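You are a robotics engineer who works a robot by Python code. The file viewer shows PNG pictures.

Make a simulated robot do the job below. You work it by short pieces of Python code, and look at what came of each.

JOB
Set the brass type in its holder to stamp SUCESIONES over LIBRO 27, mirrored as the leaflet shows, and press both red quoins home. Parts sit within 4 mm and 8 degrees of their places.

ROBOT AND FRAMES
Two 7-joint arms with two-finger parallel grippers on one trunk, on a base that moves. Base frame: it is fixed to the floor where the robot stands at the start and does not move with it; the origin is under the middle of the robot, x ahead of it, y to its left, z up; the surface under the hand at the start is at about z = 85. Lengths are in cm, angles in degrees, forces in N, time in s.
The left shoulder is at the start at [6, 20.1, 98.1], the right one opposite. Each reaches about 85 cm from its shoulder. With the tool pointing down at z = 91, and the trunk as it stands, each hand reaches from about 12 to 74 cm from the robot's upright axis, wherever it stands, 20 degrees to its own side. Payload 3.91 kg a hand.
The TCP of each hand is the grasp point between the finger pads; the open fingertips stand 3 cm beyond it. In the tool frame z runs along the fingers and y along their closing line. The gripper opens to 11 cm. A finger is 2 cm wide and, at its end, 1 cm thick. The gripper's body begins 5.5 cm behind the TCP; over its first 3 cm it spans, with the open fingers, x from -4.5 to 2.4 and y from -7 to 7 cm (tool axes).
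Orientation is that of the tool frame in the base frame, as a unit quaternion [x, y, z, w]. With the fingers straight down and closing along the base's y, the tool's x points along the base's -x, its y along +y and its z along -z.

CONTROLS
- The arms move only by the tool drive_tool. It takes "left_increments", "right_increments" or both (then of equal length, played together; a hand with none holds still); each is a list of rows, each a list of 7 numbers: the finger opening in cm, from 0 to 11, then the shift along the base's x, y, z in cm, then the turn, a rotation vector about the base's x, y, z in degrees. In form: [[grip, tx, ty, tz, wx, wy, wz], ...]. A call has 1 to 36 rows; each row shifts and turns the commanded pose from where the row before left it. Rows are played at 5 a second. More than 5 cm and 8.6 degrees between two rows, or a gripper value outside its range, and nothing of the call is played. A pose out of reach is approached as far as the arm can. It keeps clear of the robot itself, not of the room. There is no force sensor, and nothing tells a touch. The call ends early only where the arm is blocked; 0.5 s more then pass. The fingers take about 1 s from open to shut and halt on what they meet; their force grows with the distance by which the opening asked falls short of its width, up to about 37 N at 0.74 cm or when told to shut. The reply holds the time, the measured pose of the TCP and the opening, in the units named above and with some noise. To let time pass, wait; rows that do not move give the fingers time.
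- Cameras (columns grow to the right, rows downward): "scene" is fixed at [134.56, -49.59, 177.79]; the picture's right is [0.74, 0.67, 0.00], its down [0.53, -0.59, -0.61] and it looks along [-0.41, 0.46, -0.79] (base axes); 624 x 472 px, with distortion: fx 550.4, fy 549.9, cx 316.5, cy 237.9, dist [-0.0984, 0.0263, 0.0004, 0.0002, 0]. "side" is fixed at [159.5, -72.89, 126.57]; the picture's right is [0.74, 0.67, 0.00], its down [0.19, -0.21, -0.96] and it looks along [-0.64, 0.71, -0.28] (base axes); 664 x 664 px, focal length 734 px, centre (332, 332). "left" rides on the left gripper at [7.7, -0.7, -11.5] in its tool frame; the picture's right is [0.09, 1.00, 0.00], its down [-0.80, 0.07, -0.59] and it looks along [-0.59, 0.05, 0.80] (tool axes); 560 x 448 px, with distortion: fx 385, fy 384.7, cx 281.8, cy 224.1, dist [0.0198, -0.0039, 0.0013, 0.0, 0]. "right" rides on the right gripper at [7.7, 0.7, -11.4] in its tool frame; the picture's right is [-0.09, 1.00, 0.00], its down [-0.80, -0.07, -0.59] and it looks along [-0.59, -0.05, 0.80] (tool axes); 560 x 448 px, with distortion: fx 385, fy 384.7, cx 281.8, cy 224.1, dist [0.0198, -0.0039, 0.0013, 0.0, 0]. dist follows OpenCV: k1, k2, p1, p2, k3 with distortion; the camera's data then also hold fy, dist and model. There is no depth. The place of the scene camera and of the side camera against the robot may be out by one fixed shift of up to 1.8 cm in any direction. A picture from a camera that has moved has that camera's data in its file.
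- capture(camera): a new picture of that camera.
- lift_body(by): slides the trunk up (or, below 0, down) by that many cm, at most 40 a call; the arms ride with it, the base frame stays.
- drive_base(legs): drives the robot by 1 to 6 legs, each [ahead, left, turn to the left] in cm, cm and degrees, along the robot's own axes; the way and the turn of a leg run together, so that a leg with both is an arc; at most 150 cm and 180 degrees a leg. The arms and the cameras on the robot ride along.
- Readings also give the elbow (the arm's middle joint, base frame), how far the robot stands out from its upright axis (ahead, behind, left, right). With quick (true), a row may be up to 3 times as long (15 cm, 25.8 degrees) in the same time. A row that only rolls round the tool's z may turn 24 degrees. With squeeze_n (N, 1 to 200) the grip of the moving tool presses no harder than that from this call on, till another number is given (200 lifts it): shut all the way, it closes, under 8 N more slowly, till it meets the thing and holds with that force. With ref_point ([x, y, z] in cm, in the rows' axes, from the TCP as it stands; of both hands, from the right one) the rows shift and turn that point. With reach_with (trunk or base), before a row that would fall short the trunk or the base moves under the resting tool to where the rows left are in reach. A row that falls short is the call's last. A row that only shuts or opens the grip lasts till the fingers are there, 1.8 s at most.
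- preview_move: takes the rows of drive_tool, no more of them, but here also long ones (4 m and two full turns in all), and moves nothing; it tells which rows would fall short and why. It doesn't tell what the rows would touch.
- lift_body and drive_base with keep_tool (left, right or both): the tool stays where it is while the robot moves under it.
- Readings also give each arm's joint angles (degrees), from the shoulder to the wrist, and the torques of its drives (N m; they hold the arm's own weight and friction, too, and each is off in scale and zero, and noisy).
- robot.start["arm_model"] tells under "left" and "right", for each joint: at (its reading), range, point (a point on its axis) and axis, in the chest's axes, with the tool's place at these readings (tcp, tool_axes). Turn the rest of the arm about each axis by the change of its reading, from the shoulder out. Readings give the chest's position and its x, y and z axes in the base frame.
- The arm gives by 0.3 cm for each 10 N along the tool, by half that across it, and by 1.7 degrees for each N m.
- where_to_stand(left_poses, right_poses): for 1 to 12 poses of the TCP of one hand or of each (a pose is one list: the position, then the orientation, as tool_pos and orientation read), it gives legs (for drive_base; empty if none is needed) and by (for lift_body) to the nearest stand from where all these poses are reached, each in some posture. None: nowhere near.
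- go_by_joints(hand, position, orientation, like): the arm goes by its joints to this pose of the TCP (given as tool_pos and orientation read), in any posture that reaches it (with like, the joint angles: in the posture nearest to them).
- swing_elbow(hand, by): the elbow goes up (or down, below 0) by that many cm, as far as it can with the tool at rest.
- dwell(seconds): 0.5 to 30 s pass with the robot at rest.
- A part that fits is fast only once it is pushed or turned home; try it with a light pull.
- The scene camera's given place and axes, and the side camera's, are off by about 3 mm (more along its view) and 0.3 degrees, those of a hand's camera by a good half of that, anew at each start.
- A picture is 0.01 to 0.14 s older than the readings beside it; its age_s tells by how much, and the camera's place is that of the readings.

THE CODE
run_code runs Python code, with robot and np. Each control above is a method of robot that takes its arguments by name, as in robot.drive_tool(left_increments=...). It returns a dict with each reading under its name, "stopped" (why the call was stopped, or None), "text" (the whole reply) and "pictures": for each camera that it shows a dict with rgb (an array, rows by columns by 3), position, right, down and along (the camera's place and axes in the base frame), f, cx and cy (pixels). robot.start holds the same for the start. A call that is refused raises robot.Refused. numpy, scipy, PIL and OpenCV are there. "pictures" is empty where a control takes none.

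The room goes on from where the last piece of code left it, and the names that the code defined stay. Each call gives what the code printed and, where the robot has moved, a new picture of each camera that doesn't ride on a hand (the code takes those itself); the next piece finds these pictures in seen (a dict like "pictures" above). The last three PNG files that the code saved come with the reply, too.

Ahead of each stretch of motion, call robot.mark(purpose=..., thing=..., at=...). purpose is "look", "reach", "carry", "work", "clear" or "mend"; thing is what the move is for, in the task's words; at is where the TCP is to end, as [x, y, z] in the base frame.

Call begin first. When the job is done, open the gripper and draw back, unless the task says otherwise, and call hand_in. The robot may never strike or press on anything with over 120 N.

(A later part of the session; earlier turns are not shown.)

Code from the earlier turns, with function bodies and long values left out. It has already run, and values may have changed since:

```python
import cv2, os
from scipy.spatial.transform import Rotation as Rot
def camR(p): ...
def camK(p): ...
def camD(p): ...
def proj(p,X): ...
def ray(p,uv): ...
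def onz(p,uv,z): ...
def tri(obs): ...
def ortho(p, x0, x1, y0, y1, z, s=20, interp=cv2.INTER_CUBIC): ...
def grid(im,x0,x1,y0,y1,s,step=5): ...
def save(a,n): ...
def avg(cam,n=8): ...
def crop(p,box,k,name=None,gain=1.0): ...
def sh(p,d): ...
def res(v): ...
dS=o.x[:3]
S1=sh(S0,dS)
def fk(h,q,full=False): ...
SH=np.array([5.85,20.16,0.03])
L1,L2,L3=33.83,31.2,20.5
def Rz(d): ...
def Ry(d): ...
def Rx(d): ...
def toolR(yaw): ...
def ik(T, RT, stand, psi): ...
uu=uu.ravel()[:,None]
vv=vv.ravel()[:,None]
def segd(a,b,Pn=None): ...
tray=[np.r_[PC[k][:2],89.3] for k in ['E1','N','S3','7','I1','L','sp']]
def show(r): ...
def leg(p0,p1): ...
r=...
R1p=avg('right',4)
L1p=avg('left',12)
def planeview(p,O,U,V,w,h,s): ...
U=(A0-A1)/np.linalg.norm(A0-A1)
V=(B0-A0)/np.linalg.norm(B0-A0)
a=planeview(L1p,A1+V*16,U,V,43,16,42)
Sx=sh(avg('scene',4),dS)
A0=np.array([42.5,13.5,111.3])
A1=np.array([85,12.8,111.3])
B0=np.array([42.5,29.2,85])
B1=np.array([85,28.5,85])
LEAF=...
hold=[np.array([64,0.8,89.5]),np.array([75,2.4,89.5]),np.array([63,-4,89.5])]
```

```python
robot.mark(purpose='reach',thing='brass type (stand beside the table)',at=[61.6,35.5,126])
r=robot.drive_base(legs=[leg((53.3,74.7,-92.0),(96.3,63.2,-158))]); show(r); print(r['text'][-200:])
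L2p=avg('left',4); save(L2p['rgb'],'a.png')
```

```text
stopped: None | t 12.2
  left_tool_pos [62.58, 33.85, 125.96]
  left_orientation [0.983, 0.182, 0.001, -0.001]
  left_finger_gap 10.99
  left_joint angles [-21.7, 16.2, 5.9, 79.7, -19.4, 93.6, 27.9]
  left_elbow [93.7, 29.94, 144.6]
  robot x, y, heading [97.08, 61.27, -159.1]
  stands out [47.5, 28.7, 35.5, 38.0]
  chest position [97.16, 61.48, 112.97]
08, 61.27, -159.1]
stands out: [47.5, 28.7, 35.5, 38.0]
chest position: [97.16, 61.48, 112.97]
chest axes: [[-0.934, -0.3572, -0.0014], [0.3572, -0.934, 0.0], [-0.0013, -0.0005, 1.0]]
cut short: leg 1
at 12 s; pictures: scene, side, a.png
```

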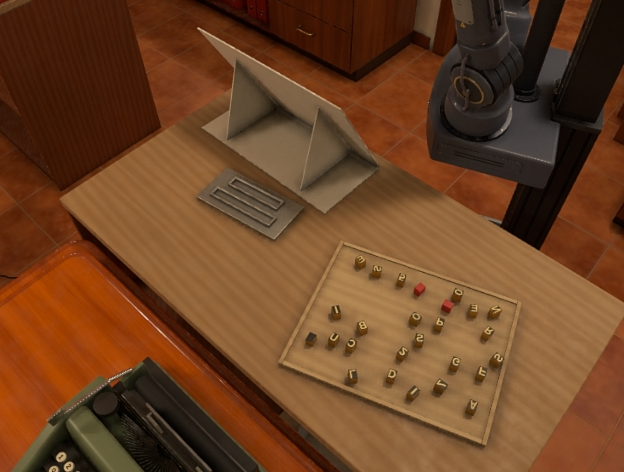

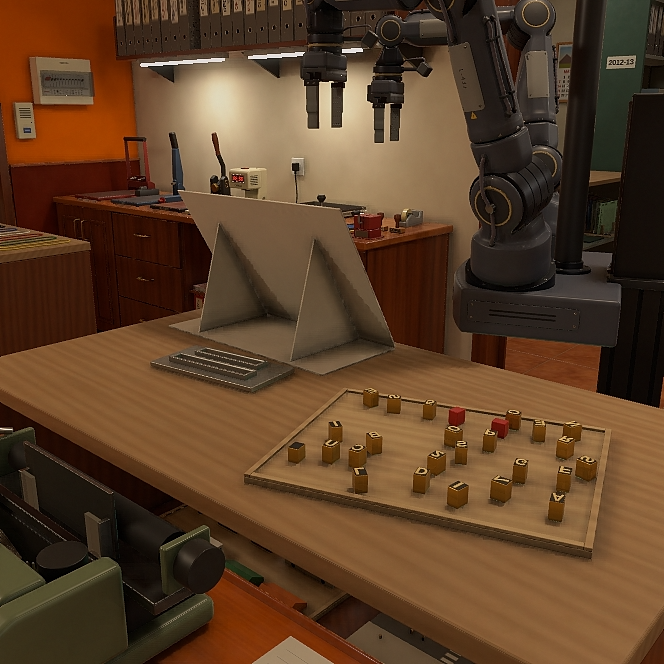

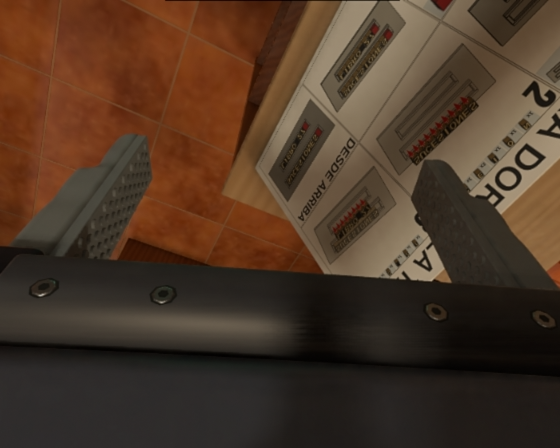

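```python
LAST=r
ps=[robot.capture(camera='left')['pictures']['left'] for i in range(6)]
np.set_printoptions(precision=4)
for p in ps: print(p['position'],p['right'],p['along'],p['age_s'])
np.set_printoptions(precision=2)
print(np.std([p['rgb'].astype(float) for p in ps],0).mean())
STAND=(97.1,61.4,-159.1,113)
def pose(r): return np.array(r['left_tool_pos'],float),Rot.from_quat(r['left_orientation']).as_matrix()
def yawof(R): return np.degrees(np.arctan2(-R[0,1],R[1,1]))%360
T,R=pose(r); print(T,yawof(R),R[:,2])
print(R.T@(ps[0]['position']-T), camR(ps[0])@R)
for psi in (0,5,10,15): print(ik(T,R,STAND,psi))
```

```text
[ 69.4   37.25 137.58] [ 0.4365 -0.8997 -0.0008] [-0.5353 -0.259  -0.804 ] 0.046
[ 69.4   37.25 137.58] [ 0.4365 -0.8997 -0.0008] [-0.5353 -0.259  -0.804 ] 0.046
[ 69.4   37.25 137.58] [ 0.4365 -0.8997 -0.0008] [-0.5353 -0.259  -0.804 ] 0.046
[ 69.4   37.25 137.58] [ 0.4365 -0.8997 -0.0008] [-0.5353 -0.259  -0.804 ] 0.046
[ 69.4   37.25 137.58] [ 0.4365 -0.8997 -0.0008] [-0.5353 -0.259  -0.804 ] 0.046
[ 69.4   37.25 137.58] [ 0.4365 -0.8997 -0.0008] [-0.5353 -0.259  -0.804 ] 0.046
1.7401163433988505
[ 62.58  33.85 125.96] 200.9788866792589 [ 0.  0. -1.]
[  7.61  -0.75 -11.6 ] [[ 0.09  1.   -0.  ]
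 [-0.8   0.07 -0.6 ]
 [-0.59  0.05  0.8 ]]
(array([-65.73,  23.73, -56.96,  80.17,   0.11,  90.26,  10.55]), array([ 98.83,  40.48, 113.03]), array([ 93.23,  39.45, 146.38]), array([ 62.55,  33.8 , 146.46]))
(array([-60.85,  21.27, -48.51,  80.17,  -3.58,  90.37,  13.9 ]), array([ 98.83,  40.48, 113.03]), array([ 93.51,  37.65, 146.32]), array([ 62.55,  33.8 , 146.46]))
(array([-54.36,  19.14, -38.48,  80.17,  -7.27,  90.68,  17.23]), array([ 98.83,  40.48, 113.03]), array([ 93.68,  35.84, 146.14]), array([ 62.55,  33.8 , 146.46]))
(array([-46.07,  17.47, -26.68,  80.17, -10.93,  91.21,  20.53]), array([ 98.83,  40.48, 113.03]), array([ 93.74,  34.05, 145.85]), array([ 62.55,  33.8 , 146.46]))
at 12 s; pictures: none, as the robot has not moved
```

```python
from scipy.interpolate import PchipInterpolator
LOG=[]; GRIP=11.0
CMD={'T':T.copy(),'yaw':yawof(R)}
def plan(wps,vmax=4.6,wmax=8.3,ease=True,vend=1.2,start=None):
    # wps: list of (pos,yaw,grip); smooth path through them, yaw unwrapped as given
    st=start or (CMD['T'],CMD['yaw'],GRIP)
    Pn=np.array([np.r_[st[0],st[1],st[2]]]+[np.r_[w[0],w[1],w[2]] for w in wps],float)
    seg=np.maximum(np.maximum(np.linalg.norm(np.diff(Pn[:,:3],axis=0),axis=1)/vmax,abs(np.diff(Pn[:,3]))/wmax),1e-3)
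    s=np.r_[0,np.cumsum(seg)]
    f=PchipInterpolator(s,Pn,axis=0); fy=lambda x: np.interp(x,s,Pn[:,3])
    ss=np.linspace(0,s[-1],600); Q=f(ss); Q[:,3]=fy(ss)
    dl=np.linalg.norm(np.diff(Q[:,:3],axis=0),axis=1); l=np.r_[0,np.cumsum(dl)]; lm=(l[1:]+l[:-1])/2
    v=np.full_like(dl,vmax)
    if ease: v=np.minimum(v,np.minimum(np.sqrt(1.2**2+3.0*lm),np.sqrt(vend**2+2.0*(l[-1]-lm))))
    dt=np.maximum(np.maximum(dl/v,abs(np.diff(Q[:,3]))/wmax),1e-7); t=np.r_[0,np.cumsum(dt)]
    n=max(1,int(np.ceil(t[-1]-1e-6))); tt=np.linspace(0,t[-1],n+1)
    return np.stack([np.interp(tt,t,Q[:,i]) for i in range(5)],1)
def rows_of(Q):
    d=np.diff(Q,axis=0)
    return [[float(np.clip(Q[i+1,4],0,11)),float(d[i,0]),float(d[i,1]),float(d[i,2]),0.,0.,float(d[i,3])] for i in range(len(d))]
def psi_of(r):
    T,R=pose(r); S=np.array(STAND[:2]+(r['chest position'][2],))+Rz(STAND[2])@SH; W=T-L3*R[:,2]; E=np.array(r['left_elbow'])
    u=(W-S)/np.linalg.norm(W-S); up=np.array([0,0,1.])-u*u[2]; up/=np.linalg.norm(up); lf=np.cross(up,u)
    return np.degrees(np.arctan2((E-S)@lf,(E-S)@up)),min(segd(W,E),segd(E,S))
def brief(r):
    T,R=pose(r); ps,cl=psi_of(r)
    print(f"t {r['t']} stop {r['stopped']} T {T} err {T-CMD['T']} yaw {yawof(R):.2f} (cmd {CMD['yaw']%360:.2f}) tilt {np.degrees(R[:2,2])} gap {r['left_finger_gap']} q {r['left_joint angles']} psi {ps:.0f} cl {cl:.1f} chest {r['chest position'][2]}")
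def play(Q,**kw):
    global GRIP,LAST
    rows=rows_of(Q)
    for i in range(0,len(rows),36):
        r=robot.drive_tool(left_increments=rows[i:i+36],**kw)
        j=min(i+36,len(rows)); CMD['T']=Q[j,:3].copy(); CMD['yaw']=Q[j,3]; GRIP=Q[j,4]; LAST=r; LOG.append(r); brief(r)
        extra=[l for l in r['text'].split('\n') if not l.startswith(('t:','left_','right_','trunk travel','robot x','stands out','chest '))]
        if extra: print('  !!',extra)
        if r['stopped']: raise RuntimeError('stopped: '+str(r['stopped']))
    return r
def go(wps,**kw):
    pk={k:kw.pop(k) for k in list(kw) if k in('vmax','wmax','ease','vend')}
    return play(plan(wps,**pk),**kw)
def prev(wps,**pk):
    return robot.preview_move(left_increments=rows_of(plan(wps,**pk))[:36])['text']
w=[([68,14,124],195,11),([78,-1.5,107],188,11)]
Q=plan(w); print(Q); print(prev(w))
print([round(segd(q[:3]+[0,7,-3],q[:3]+[0,7,10]),1) for q in Q],[round(segd(q[:3]+[0,-7,-3],q[:3]+[0,7,-3]),1) for q in Q])
```

```text
[[ 62.58  33.85 125.96 200.98  11.  ]
 [ 62.91  32.09 125.95 200.52  11.  ]
 [ 63.53  29.04 125.85 199.7   11.  ]
 [ 64.49  24.95 125.58 198.56  11.  ]
 [ 65.62  20.81 125.15 197.32  11.  ]
 [ 66.95  16.74 124.53 195.99  11.  ]
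 [ 68.51  12.81 123.67 194.56  11.  ]
 [ 70.18   9.28 121.85 193.2   11.  ]
 [ 71.86   6.27 119.26 191.95  11.  ]
 [ 73.52   3.7  116.21 190.8   11.  ]
 [ 75.12   1.57 113.02 189.76  11.  ]
 [ 76.41   0.08 110.34 188.95  11.  ]
 [ 77.38  -0.91 108.31 188.37  11.  ]
 [ 78.    -1.5  107.   188.    11.  ]]
every row is in reach
[np.float64(29.7), np.float64(28.2), np.float64(25.6), np.float64(21.9), np.float64(18.3), np.float64(14.8), np.float64(11.5), np.float64(8.2), np.float64(5.0), np.float64(3.0), np.float64(4.4), np.float64(5.9), np.float64(6.9), np.float64(7.4)] [np.float64(18.0), np.float64(16.7), np.float64(14.6), np.float64(12.3), np.float64(10.9), np.float64(10.2), np.float64(9.4), np.float64(7.6), np.float64(5.0), np.float64(3.0), np.float64(4.6), np.float64(7.1), np.float64(9.0), np.float64(10.0)]
at 12 s; pictures: scene, side
```

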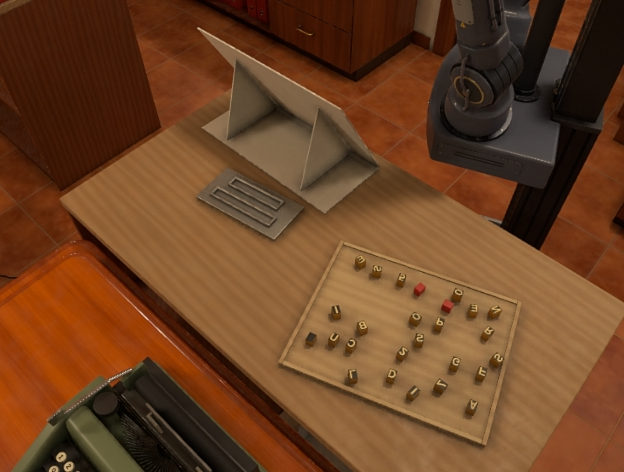

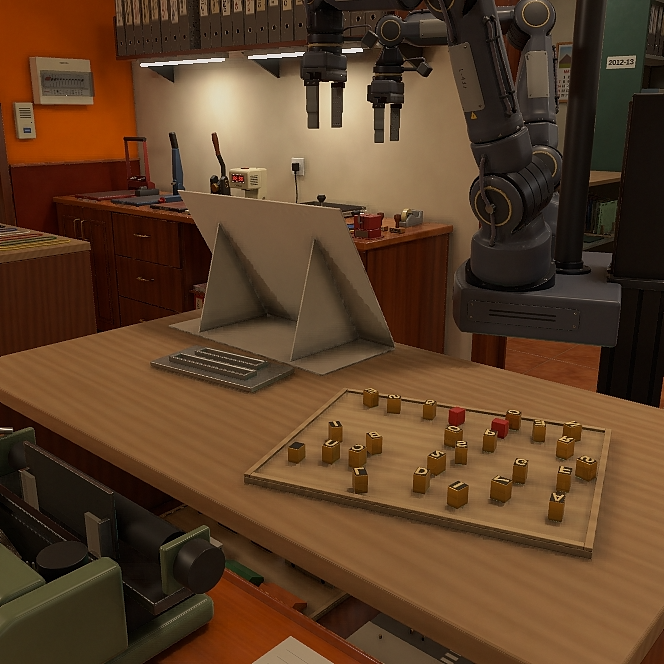

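```python
w=[([66.5,12,125.5],196,11),([72,-0.5,119],191,11),([78,-1.5,103],188,11)]
Q=plan(w)
print(min(segd(q[:3]+[0,7,-3],q[:3]+[0,7,10]) for q in Q))
robot.mark(purpose='reach',thing='brass type S (passing over the holder)',at=[78,-1.5,103])
r=go(w)
H0=avg('left',8); T,R=pose(r); print(R.T@(H0['position']-T))
crop(H0,(80,0,480,300),3.5,'a.png',1.3)
save(grid(ortho(H0,55,85,-10,12,86.1,45),55,85,-10,12,45,2),'b.png')
```

```text
7.106716861853879
t 16.3 stop None T [ 77.88  -1.67 103.25] err [-0.12 -0.17  0.25] yaw 188.26 (cmd 188.00) tilt [0.1  0.24] gap 10.99 q [30.0, 24.3, -10.1, 84.1, -13.2, 60.0, -46.1] psi 12 cl 18.6 chest 112.92
  !! ["left joints allow a turn about the tool's z of: [140.0, -270.0]"]
[  7.81  -0.78 -11.43]
at 16 s; pictures: scene, side, a.png, b.png
```

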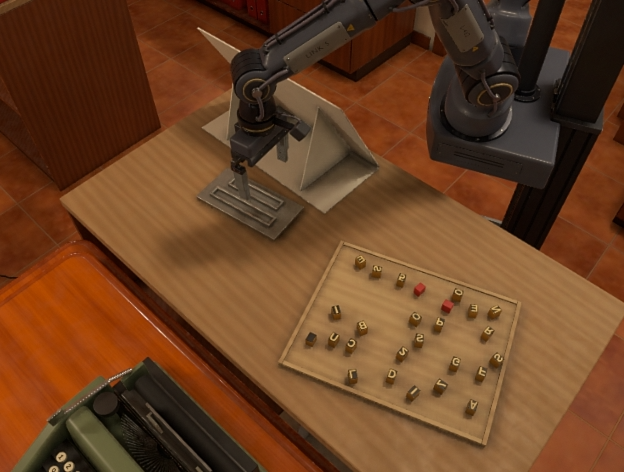

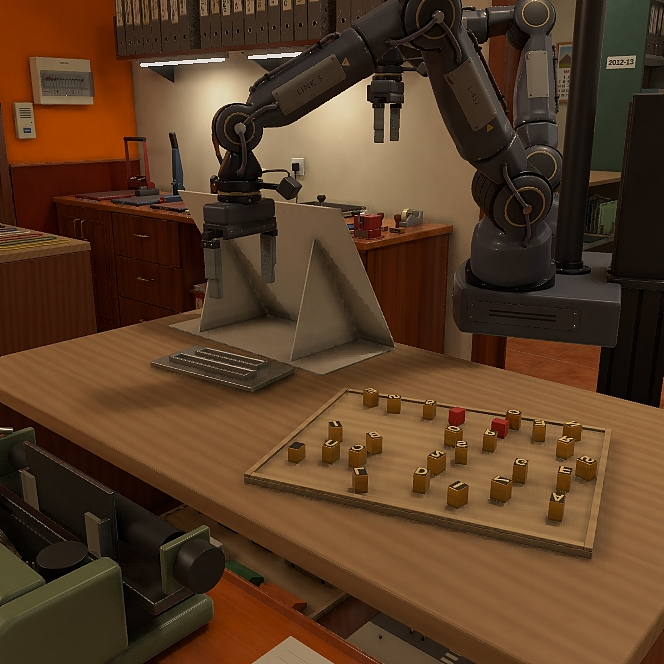

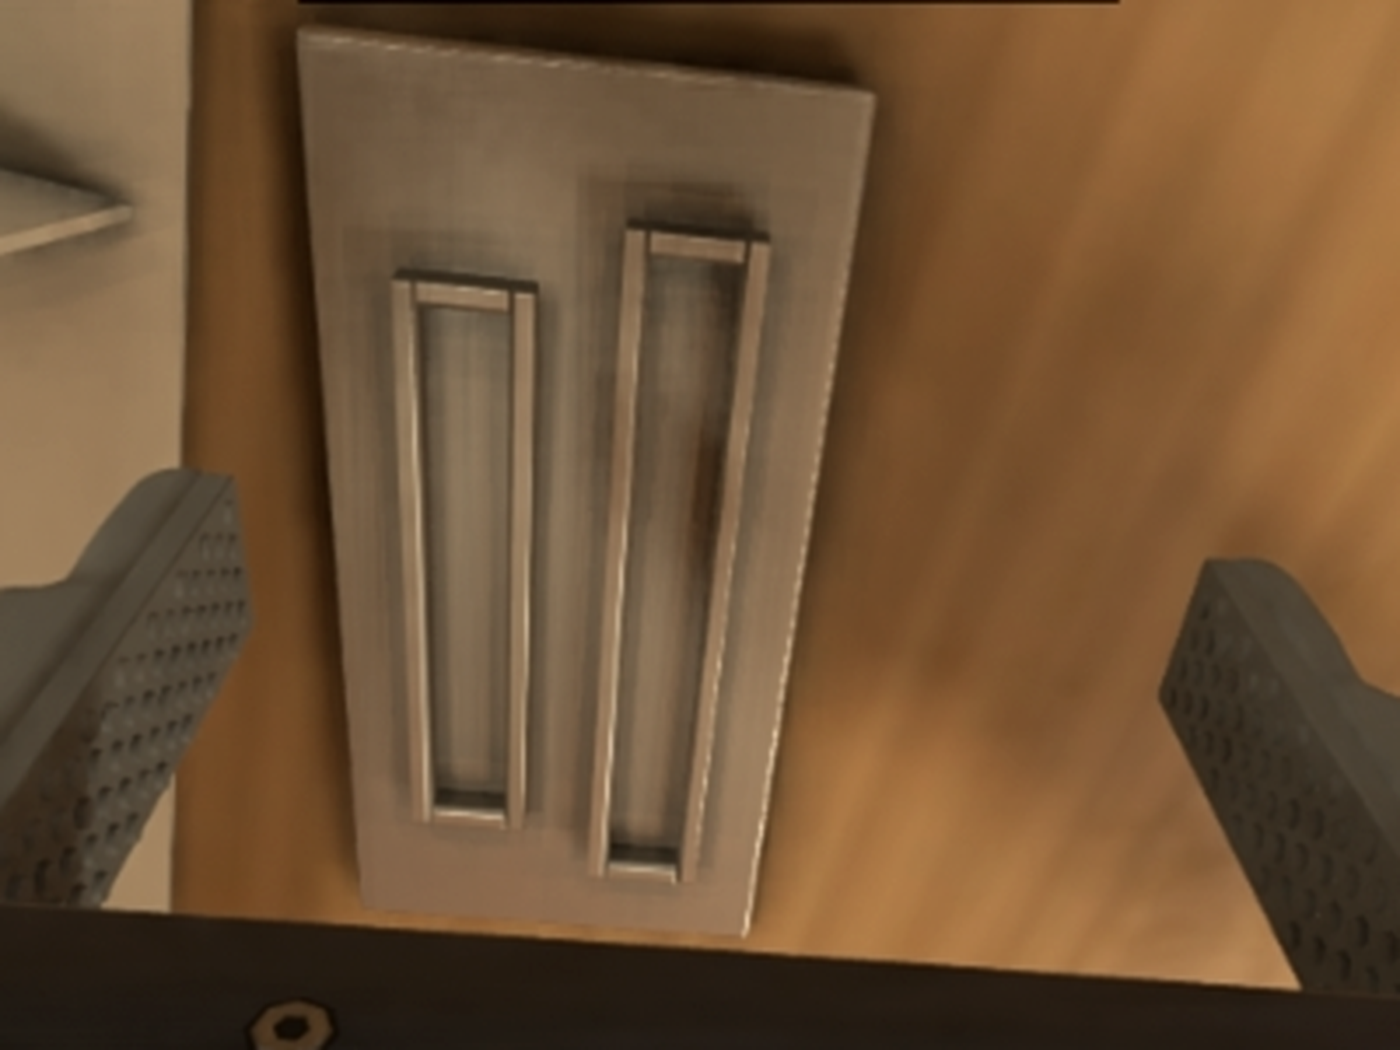

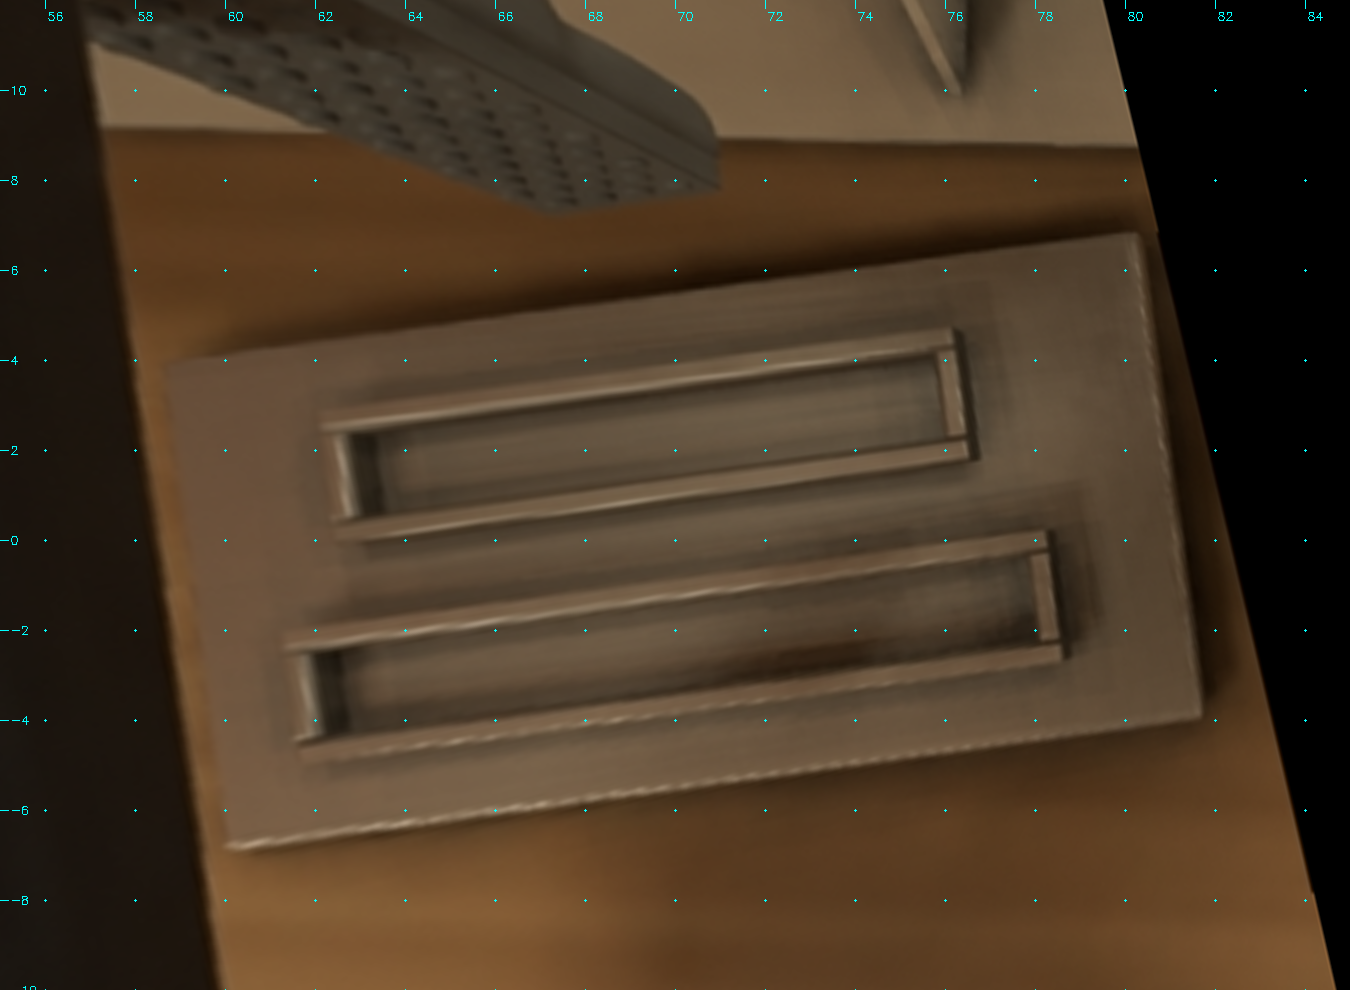

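```python
robot.mark(purpose='reach',thing='brass type S',at=[118.5,-3,102])
r=go([([118.5,-3,102],196,11)])
T0=avg('left',8); T,R=pose(r); print(R.T@(T0['position']-T))
crop(T0,(0,0,560,300),2.8,'a.png',1.2)
save(grid(ortho(T0,95,130,-20,15,87.55,40),95,130,-20,15,40,5),'b.png')
```

```text
t 19.0 stop None T [118.71  -2.84 102.09] err [0.21 0.16 0.09] yaw 195.63 (cmd 196.00) tilt [-0.02  0.11] gap 10.99 q [78.6, 19.8, -21.1, 83.1, 11.2, 58.7, -106.8] psi -9 cl 28.0 chest 112.96
  !! ["left joints allow a turn about the tool's z of: [70.0, -310.0]"]
[  7.75  -0.66 -11.48]
at 19 s; pictures: scene, side, a.png, b.png
```

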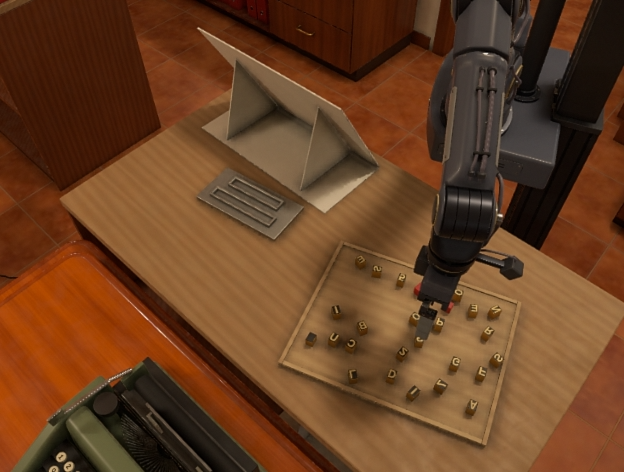

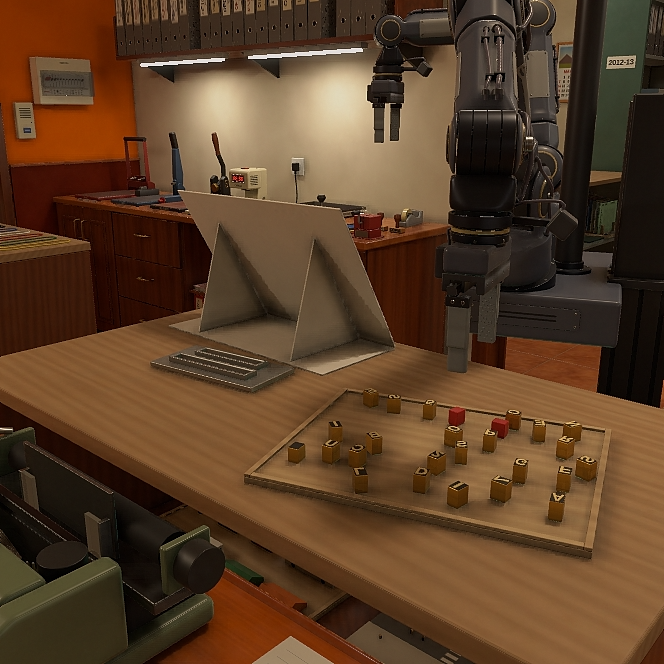

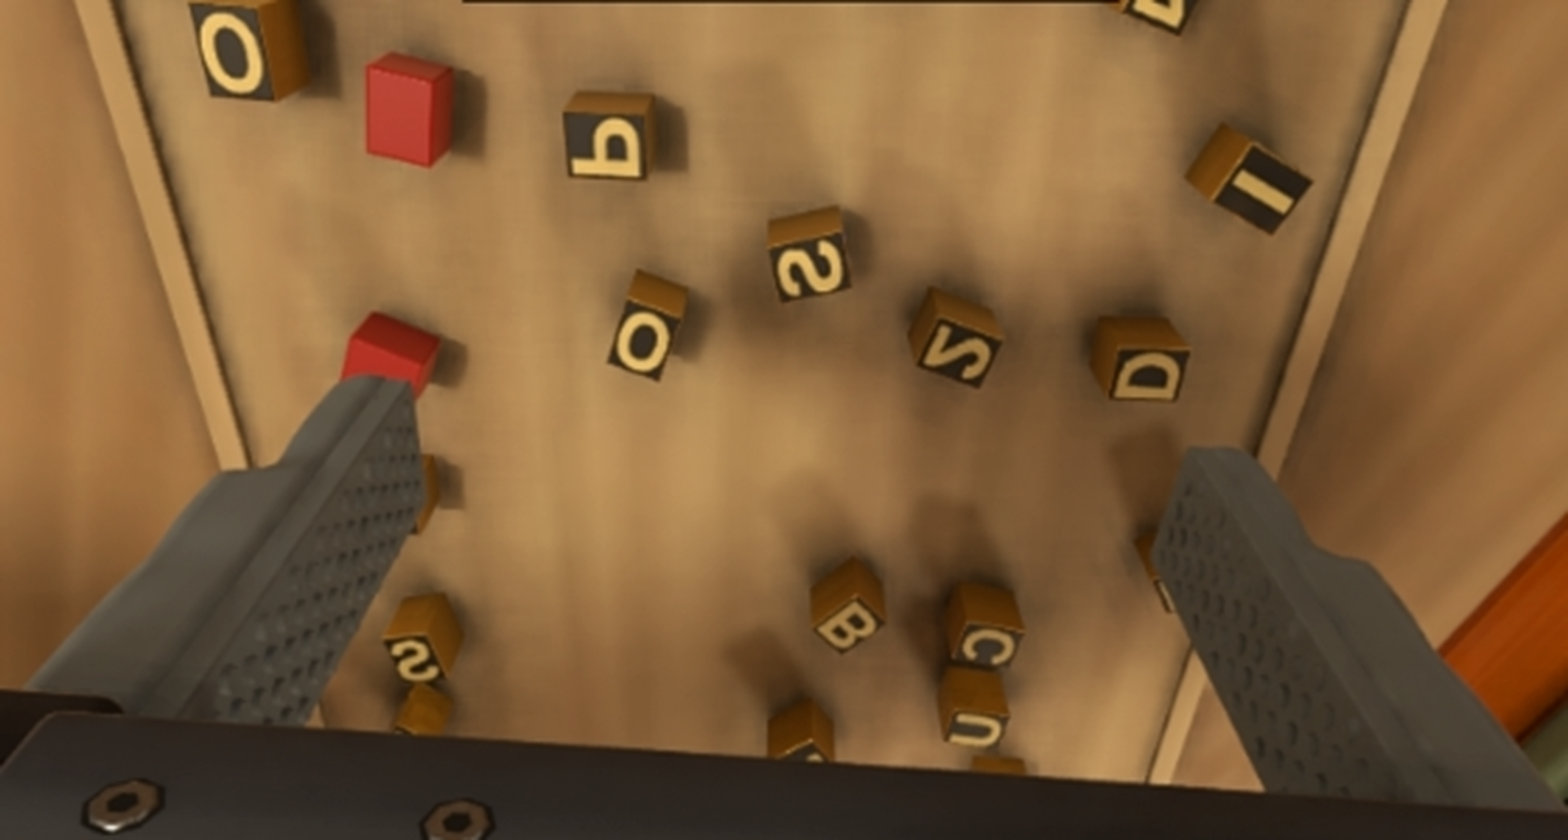

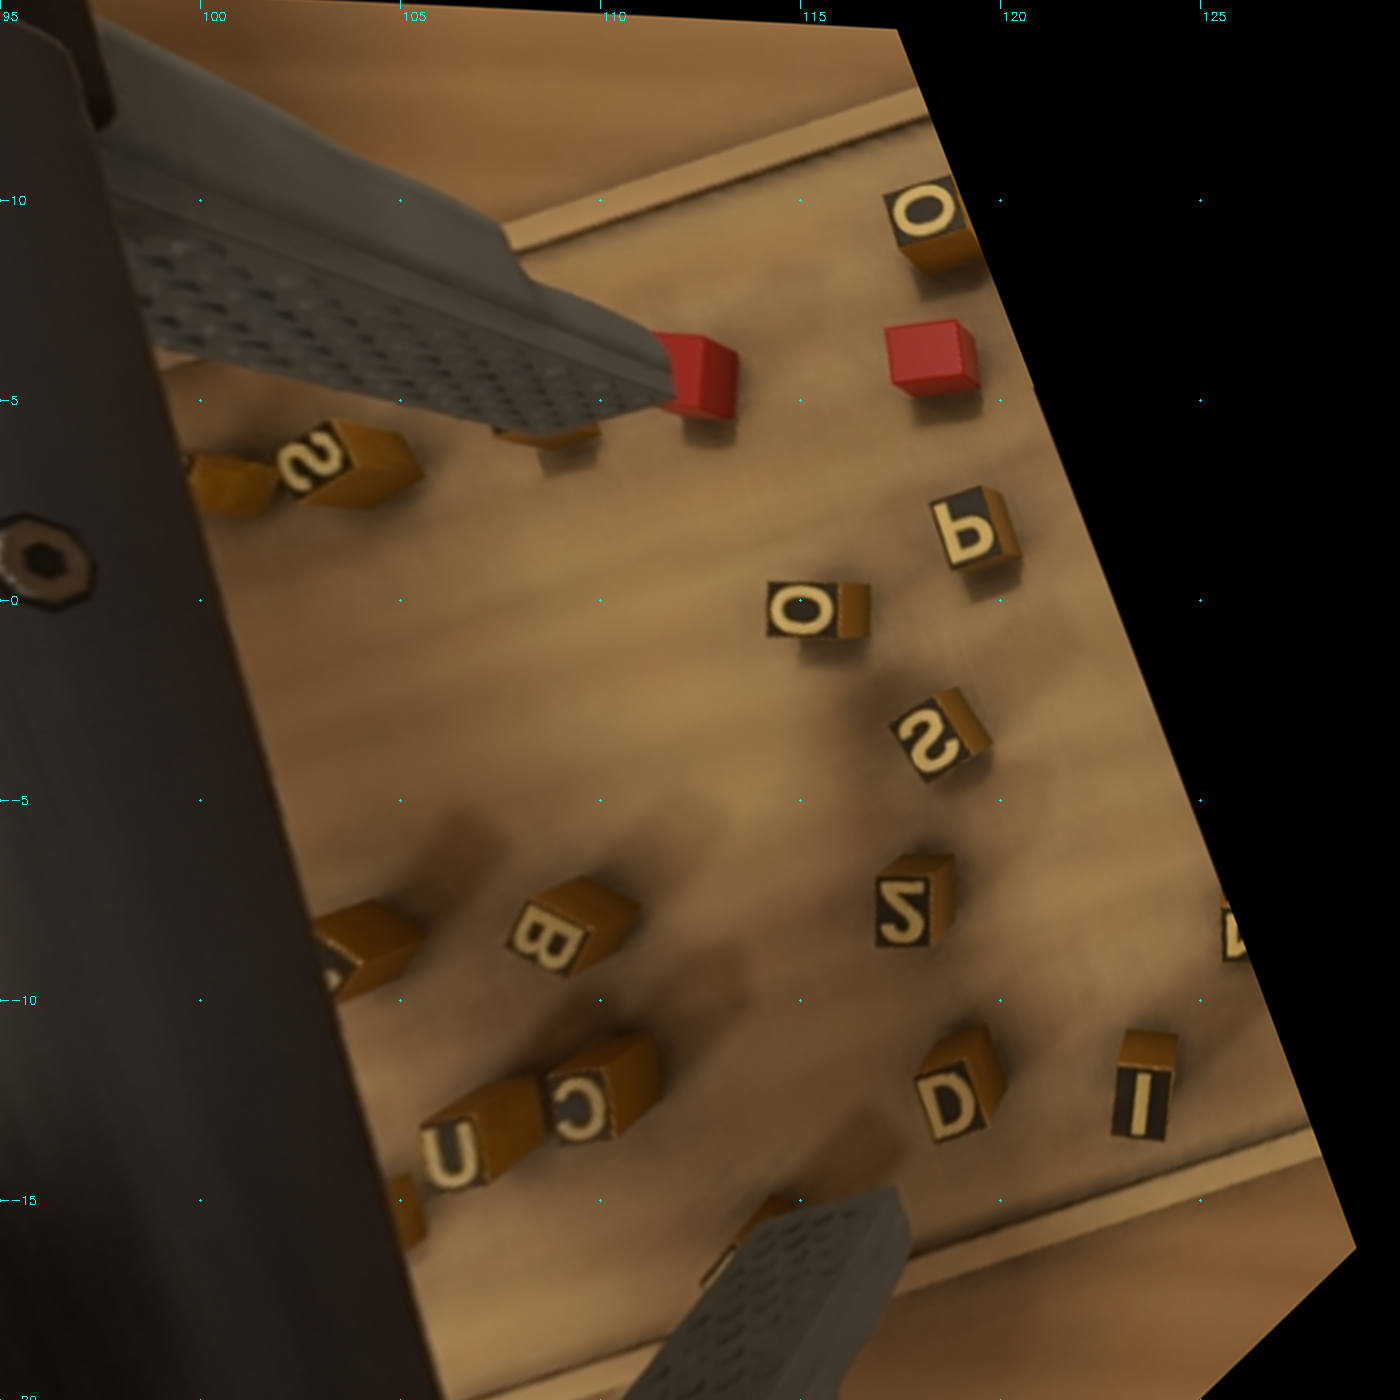

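```python
from scipy.ndimage import map_coordinates, gaussian_filter
from scipy.optimize import minimize
BW,BD,BH=1.4,1.8,2.4
def patch(p,c,ang,z,half=(1.5,1.5),s=100):
    # view in the block's frame: u (right) = direction ang, v (up) = ang+90
    us=(np.arange(int(2*half[0]*s))+.5)/s-half[0]; vs=half[1]-(np.arange(int(2*half[1]*s))+.5)/s
    U_,V_=np.meshgrid(us,vs); ca,sa=np.cos(np.radians(ang)),np.sin(np.radians(ang))
    W=np.stack([c[0]+U_*ca-V_*sa,c[1]+U_*sa+V_*ca,np.full_like(U_,z)],-1)
    uv=proj(p,W).astype(np.float32); return cv2.remap(p['rgb'],uv[...,0],uv[...,1],cv2.INTER_CUBIC)
def sample(img,p,W):
    uv=proj(p,W); return map_coordinates(img,[uv[...,1],uv[...,0]],order=1,mode='nearest')
def feat(p,red=False):
    a=p['rgb'].astype(float)
    if red: return -(a[...,0]-1.6*a[...,1])
    return a[...,0]-a[...,2]   # low on the dark face
def edgepts(x,y,ang,z,w,d,off):
    t=np.linspace(-.42,.42,15); ca,sa=np.cos(np.radians(ang)),np.sin(np.radians(ang))
    L=np.r_[np.c_[t*w,np.full(15,d/2+off)],np.c_[t*w,np.full(15,-d/2-off)],np.c_[np.full(15,w/2+off),t*d],np.c_[np.full(15,-w/2-off),t*d]]
    return np.c_[x+L[:,0]*ca-L[:,1]*sa,y+L[:,0]*sa+L[:,1]*ca,np.full(len(L),z)]
def fittop(p,c,ang,z,w=BW,d=BD,rad=0.4,arad=12,red=False,free=False):
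    F=gaussian_filter(feat(p,red),0.5)
    def cost(v):
        ww,dd=(v[3],v[4]) if free else (w,d)
        o=sample(F,p,edgepts(v[0],v[1],v[2]*30,z,ww,dd,0.035)); i=sample(F,p,edgepts(v[0],v[1],v[2]*30,z,ww,dd,-0.075))
        return -np.mean(np.tanh((o-i)/35))
    best=[]
    for dx in np.arange(-rad,rad+.01,0.08):
        for dy in np.arange(-rad,rad+.01,0.08):
            for da in np.arange(-arad,arad+.1,4):
                v=np.array([c[0]+dx,c[1]+dy,(ang+da)/30,w,d]); best.append((cost(v),tuple(v)))
    best.sort(); out=[]
    for b in best[:4]:
        v=np.array(b[1])[:5 if free else 3]
        o=minimize(cost,v,method='Nelder-Mead',options=dict(initial_simplex=np.r_[[v],v+0.05*np.eye(len(v))],xatol=1e-3,fatol=1e-4)); out.append((o.fun,tuple(o.x)))
    f,v=min(out); v=np.array(v); v[2]*=30
    return v,-f
def overlay(p,v,z,w=BW,d=BD,half=(1.5,1.5),s=100,gain=1.4,label=''):
    a=np.clip(patch(p,v[:2],v[2],z,half,s)*gain,0,255).astype(np.uint8).copy()
    cx,cy=half[0]*s-.5,half[1]*s-.5
    for sx in(-1,1):
        for sy in(-1,1):
            x,y=int(round(cx+sx*w/2*s)),int(round(cy+sy*d/2*s))
            cv2.line(a,(x,y),(x-sx*25,y),(0,255,255),1); cv2.line(a,(x,y),(x,y-sy*25),(0,255,255),1)
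    cv2.putText(a,label,(3,14),0,0.5,(255,255,255),1)
    return a
# ang = direction of the block's width axis; in the holder it is 8 deg, letter's foot toward +y
g={'S2':((118.22,-3.5),32),'O2':((115.05,-0.22),90),'2':((117.55,-7.8),0),'B':((108.7,-8.45),62),'C':((109.5,-12.65),188),'U':((106.25,-13.9),187),'I1':((123.5,-12.6),-4),'O1':((118.1,9.75),104),'S1':((102.75,3.4),-60),'P':((119.1,1.75),20),'D':((118.7,-12.55),200)}
FIT={}; ims=[]
for k,(c,a) in g.items():
    v,f=fittop(T0,c,a,87.55,free=True,rad=.16,arad=8); FIT[k]=v; print(k,v,round(f,2)); ims.append(overlay(T0,v,87.55,v[3],v[4],label=k))
ims.append(ims[0]*0)
save(np.vstack([np.hstack(ims[i:i+4]) for i in (0,4,8)]),'a.png')
a=patch(T0,FIT['S2'][:2],FIT['S2'][2],87.55,(1,1.1),300); save(np.hstack([a,a[::-1,::-1]]),'b.png')
import subprocess; print(subprocess.run('fc-list | head -20; find / -name "*.ttf" 2>/dev/null | head -20',shell=True,capture_output=True,text=True).stdout) if False else None
```

```text
S2 [118.22  -3.51  31.88   1.47   1.86] 0.23
O2 [115.05  -0.25  88.91   1.49   1.87] 0.28
2 [117.56  -7.8    0.29   1.42   1.87] 0.28
B [108.54  -8.44  61.39   1.59   2.17] 0.08
C [109.39 -12.75 188.59   1.78   1.86] 0.2
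U [106.57 -13.86 195.22   1.02   1.9 ] 0.22
I1 [123.53 -12.6   -4.95   1.33   1.82] 0.51
O1 [118.11   9.73 107.29   1.5    1.82] 0.53
S1 [102.65   3.48 -63.6    1.6    2.13] 0.22
P [119.12   1.78  19.57   1.51   1.85] 0.33
D [118.68 -12.6  198.86   1.6    1.9 ] 0.2
at 19 s; pictures: a.png, b.png
```

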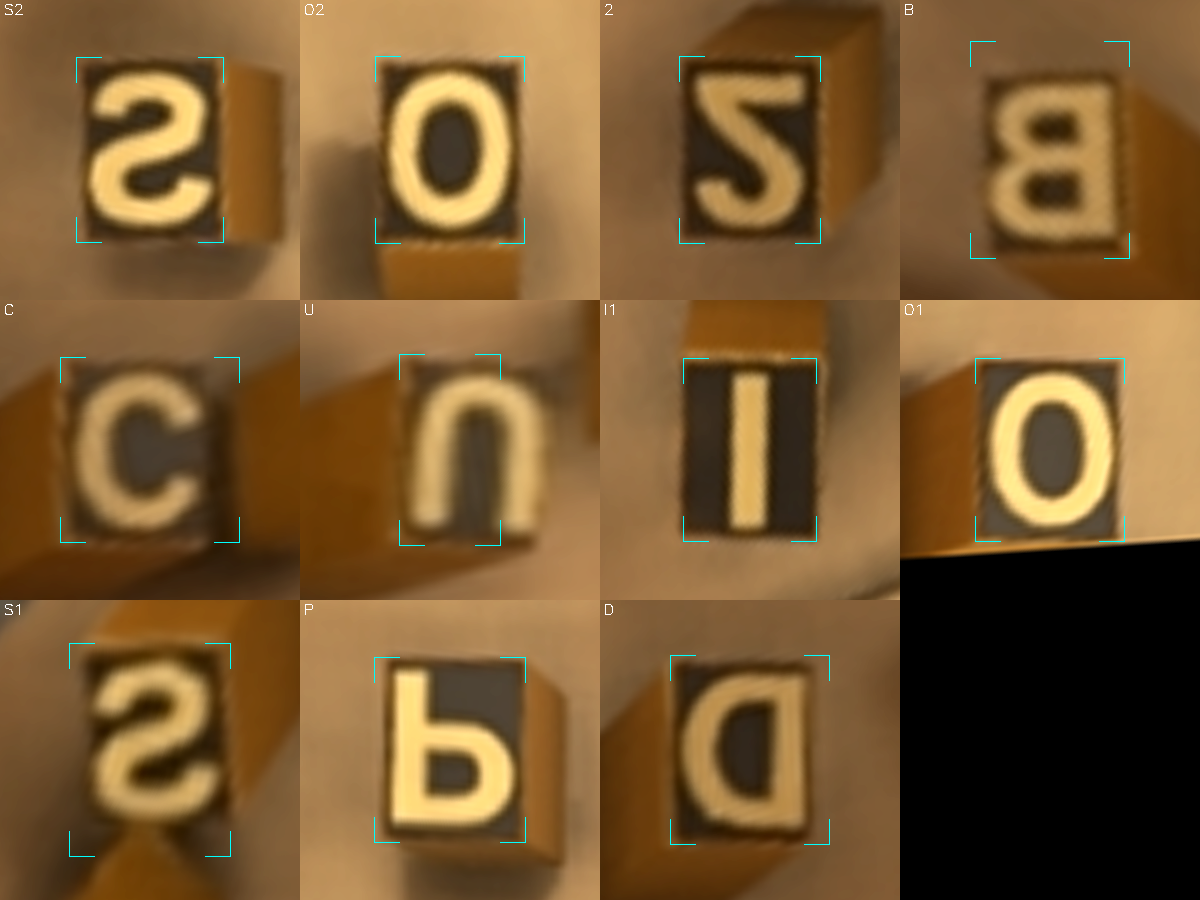

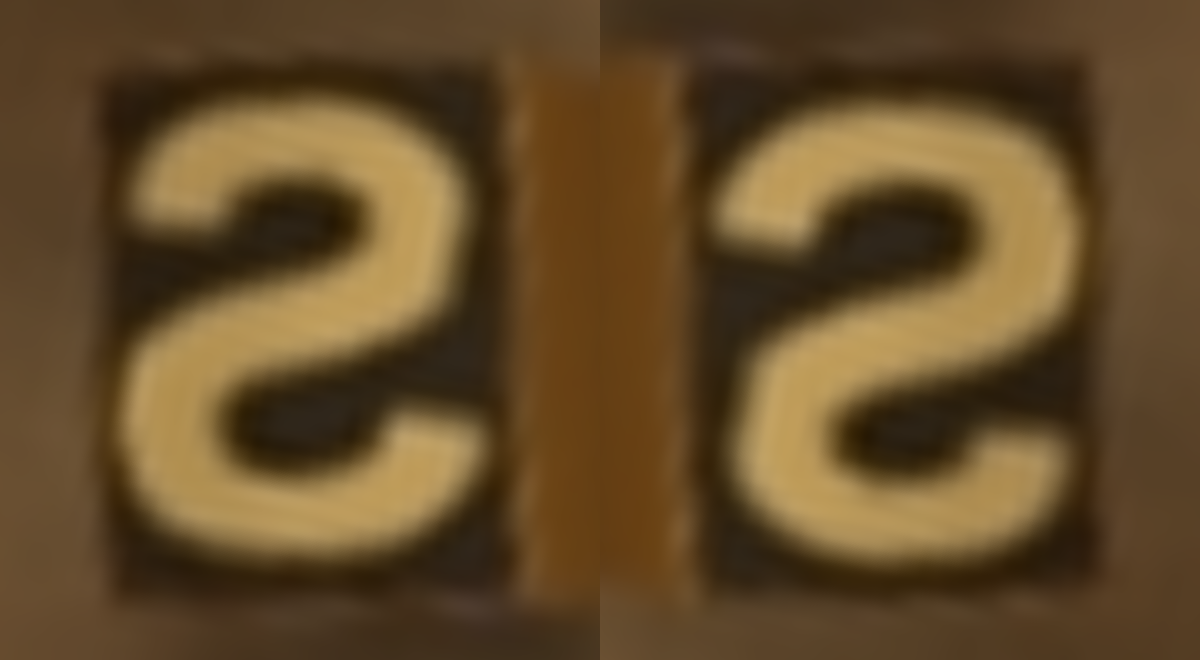

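```python
def plan(wps,vmax=4.6,wmax=8.3,ease=True,vend=1.2,start=None):
    st=start or (CMD['T'],CMD['yaw'],GRIP)
    Pn=np.array([np.r_[st[0],st[1],st[2]]]+[np.r_[w[0],w[1],w[2]] for w in wps],float)
    seg=np.maximum(np.maximum(np.linalg.norm(np.diff(Pn[:,:3],axis=0),axis=1)/vmax,abs(np.diff(Pn[:,3]))/wmax),1e-3)
    s=np.r_[0,np.cumsum(seg)]
    f=PchipInterpolator(s,Pn,axis=0)
    ss=np.linspace(0,s[-1],800); Q=f(ss); Q[:,3]=np.interp(ss,s,Pn[:,3]); Q[:,4]=ss
    dl=np.linalg.norm(np.diff(Q[:,:3],axis=0),axis=1); l=np.r_[0,np.cumsum(dl)]; lm=(l[1:]+l[:-1])/2
    v=np.full_like(dl,vmax)
    if ease: v=np.minimum(v,np.minimum(np.sqrt(1.2**2+3.0*lm),np.sqrt(vend**2+2.0*(l[-1]-lm))))
    dt=np.maximum(np.maximum(dl/v,abs(np.diff(Q[:,3]))/wmax),1e-7); t=np.r_[0,np.cumsum(dt)]
    n=max(1,int(np.ceil(t[-1]-1e-6))); tt=np.linspace(0,t[-1],n+1)
    O=np.stack([np.interp(tt,t,Q[:,i]) for i in range(5)],1)
    idx=np.clip(np.searchsorted(s,O[:,4]-1e-9),1,len(s)-1); O[:,4]=Pn[idx,4]; O[0,4]=st[2]   # grip as steps
    return O
def feat(p,red=False):
    a=p['rgb'].astype(float)
    if red: return -(a[...,0]-1.6*a[...,1])
    return 60*np.log(a@[.3,.59,.11]+8)
def edgepts(x,y,ang,z,w,d,off):
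    t=np.linspace(-.44,.44,15); ca,sa=np.cos(np.radians(ang)),np.sin(np.radians(ang))
    L=np.r_[np.c_[t*w,np.full(15,d/2+off)],np.c_[t*w,np.full(15,-d/2-off)],np.c_[np.full(15,w/2+off),t*d],np.c_[np.full(15,-w/2-off),t*d]]
    return np.c_[x+L[:,0]*ca-L[:,1]*sa,y+L[:,0]*sa+L[:,1]*ca,np.full(len(L),z)]
def fittop(p,c,ang,z,w=BW,d=BD,rad=0.32,arad=12,red=False,free=False):
    F=gaussian_filter(feat(p,red),0.3)
    def cost(v):
        ww,dd=(v[3],v[4]) if free else (w,d)
        o=sample(F,p,edgepts(v[0],v[1],v[2]*30,z,ww,dd,0.02)); i=sample(F,p,edgepts(v[0],v[1],v[2]*30,z,ww,dd,-0.07))
        return -np.mean(np.maximum(np.tanh((o-i)/40),-0.1))
    best=[]
    for dx in np.arange(-rad,rad+.01,0.064):
        for dy in np.arange(-rad,rad+.01,0.064):
            for da in np.arange(-arad,arad+.1,4):
                v=np.array([c[0]+dx,c[1]+dy,(ang+da)/30,w,d]); best.append((cost(v),tuple(v)))
    best.sort(); out=[]
    for b in best[:4]:
        v=np.array(b[1])[:5 if free else 3]
        o=minimize(cost,v,method='Nelder-Mead',options=dict(initial_simplex=np.r_[[v],v+0.04*np.eye(len(v))],xatol=1e-3,fatol=1e-4)); out.append((o.fun,tuple(o.x)))
    f,v=min(out); v=np.array(v); v[2]*=30
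    return v,-f
def uvec(a): return np.array([np.cos(np.radians(a)),np.sin(np.radians(a)),0])
OFFX=0.45
c=np.array([118.22,-3.51,93.2])+OFFX*uvec(212)
robot.mark(purpose='reach',thing='brass type S',at=[float(c[0]),float(c[1]),89.3])
r=go([(c,212,3.0)])
T1=avg('left',8); T,R=pose(r); print(R.T@(T1['position']-T))
crop(T1,(80,0,480,300),3.5,'a.png',1.3)
ims=[]
for p in (T0,T1):
  for k in ('S2','O2','2','B'):
    v,f=fittop(p,FIT[k][:2],FIT[k][2],87.55); print(k,v,round(f,2)); ims.append(overlay(p,v,87.55,label=k))
save(np.vstack([np.hstack(ims[i:i+4]) for i in (0,4)]),'b.png')
```

```text
t 20.2 stop None T [117.97  -3.77  93.25] err [ 0.13 -0.02  0.05] yaw 211.94 (cmd 212.00) tilt [0.22 0.06] gap 2.98 q [77.5, 30.1, -22.0, 84.6, 16.6, 47.9, -92.9] psi -12 cl 25.9 chest 112.96
  !! ["left joints allow a turn about the tool's z of: [120.0, -290.0]"]
[  7.94  -0.74 -11.54]
S2 [118.23  -3.51  32.6 ] 0.45
O2 [115.06  -0.24  89.11] 0.5
2 [117.56  -7.79  -0.24] 0.56
B [108.71  -8.47  62.49] 0.12
S2 [117.85  -3.55  28.74] 0.04
O2 [114.99  -0.29  89.53] 0.62
2 [117.24  -7.52   4.52] 0.04
B [108.31  -8.15  60.64] 0.01
at 21 s; pictures: scene, side, a.png, b.png
```

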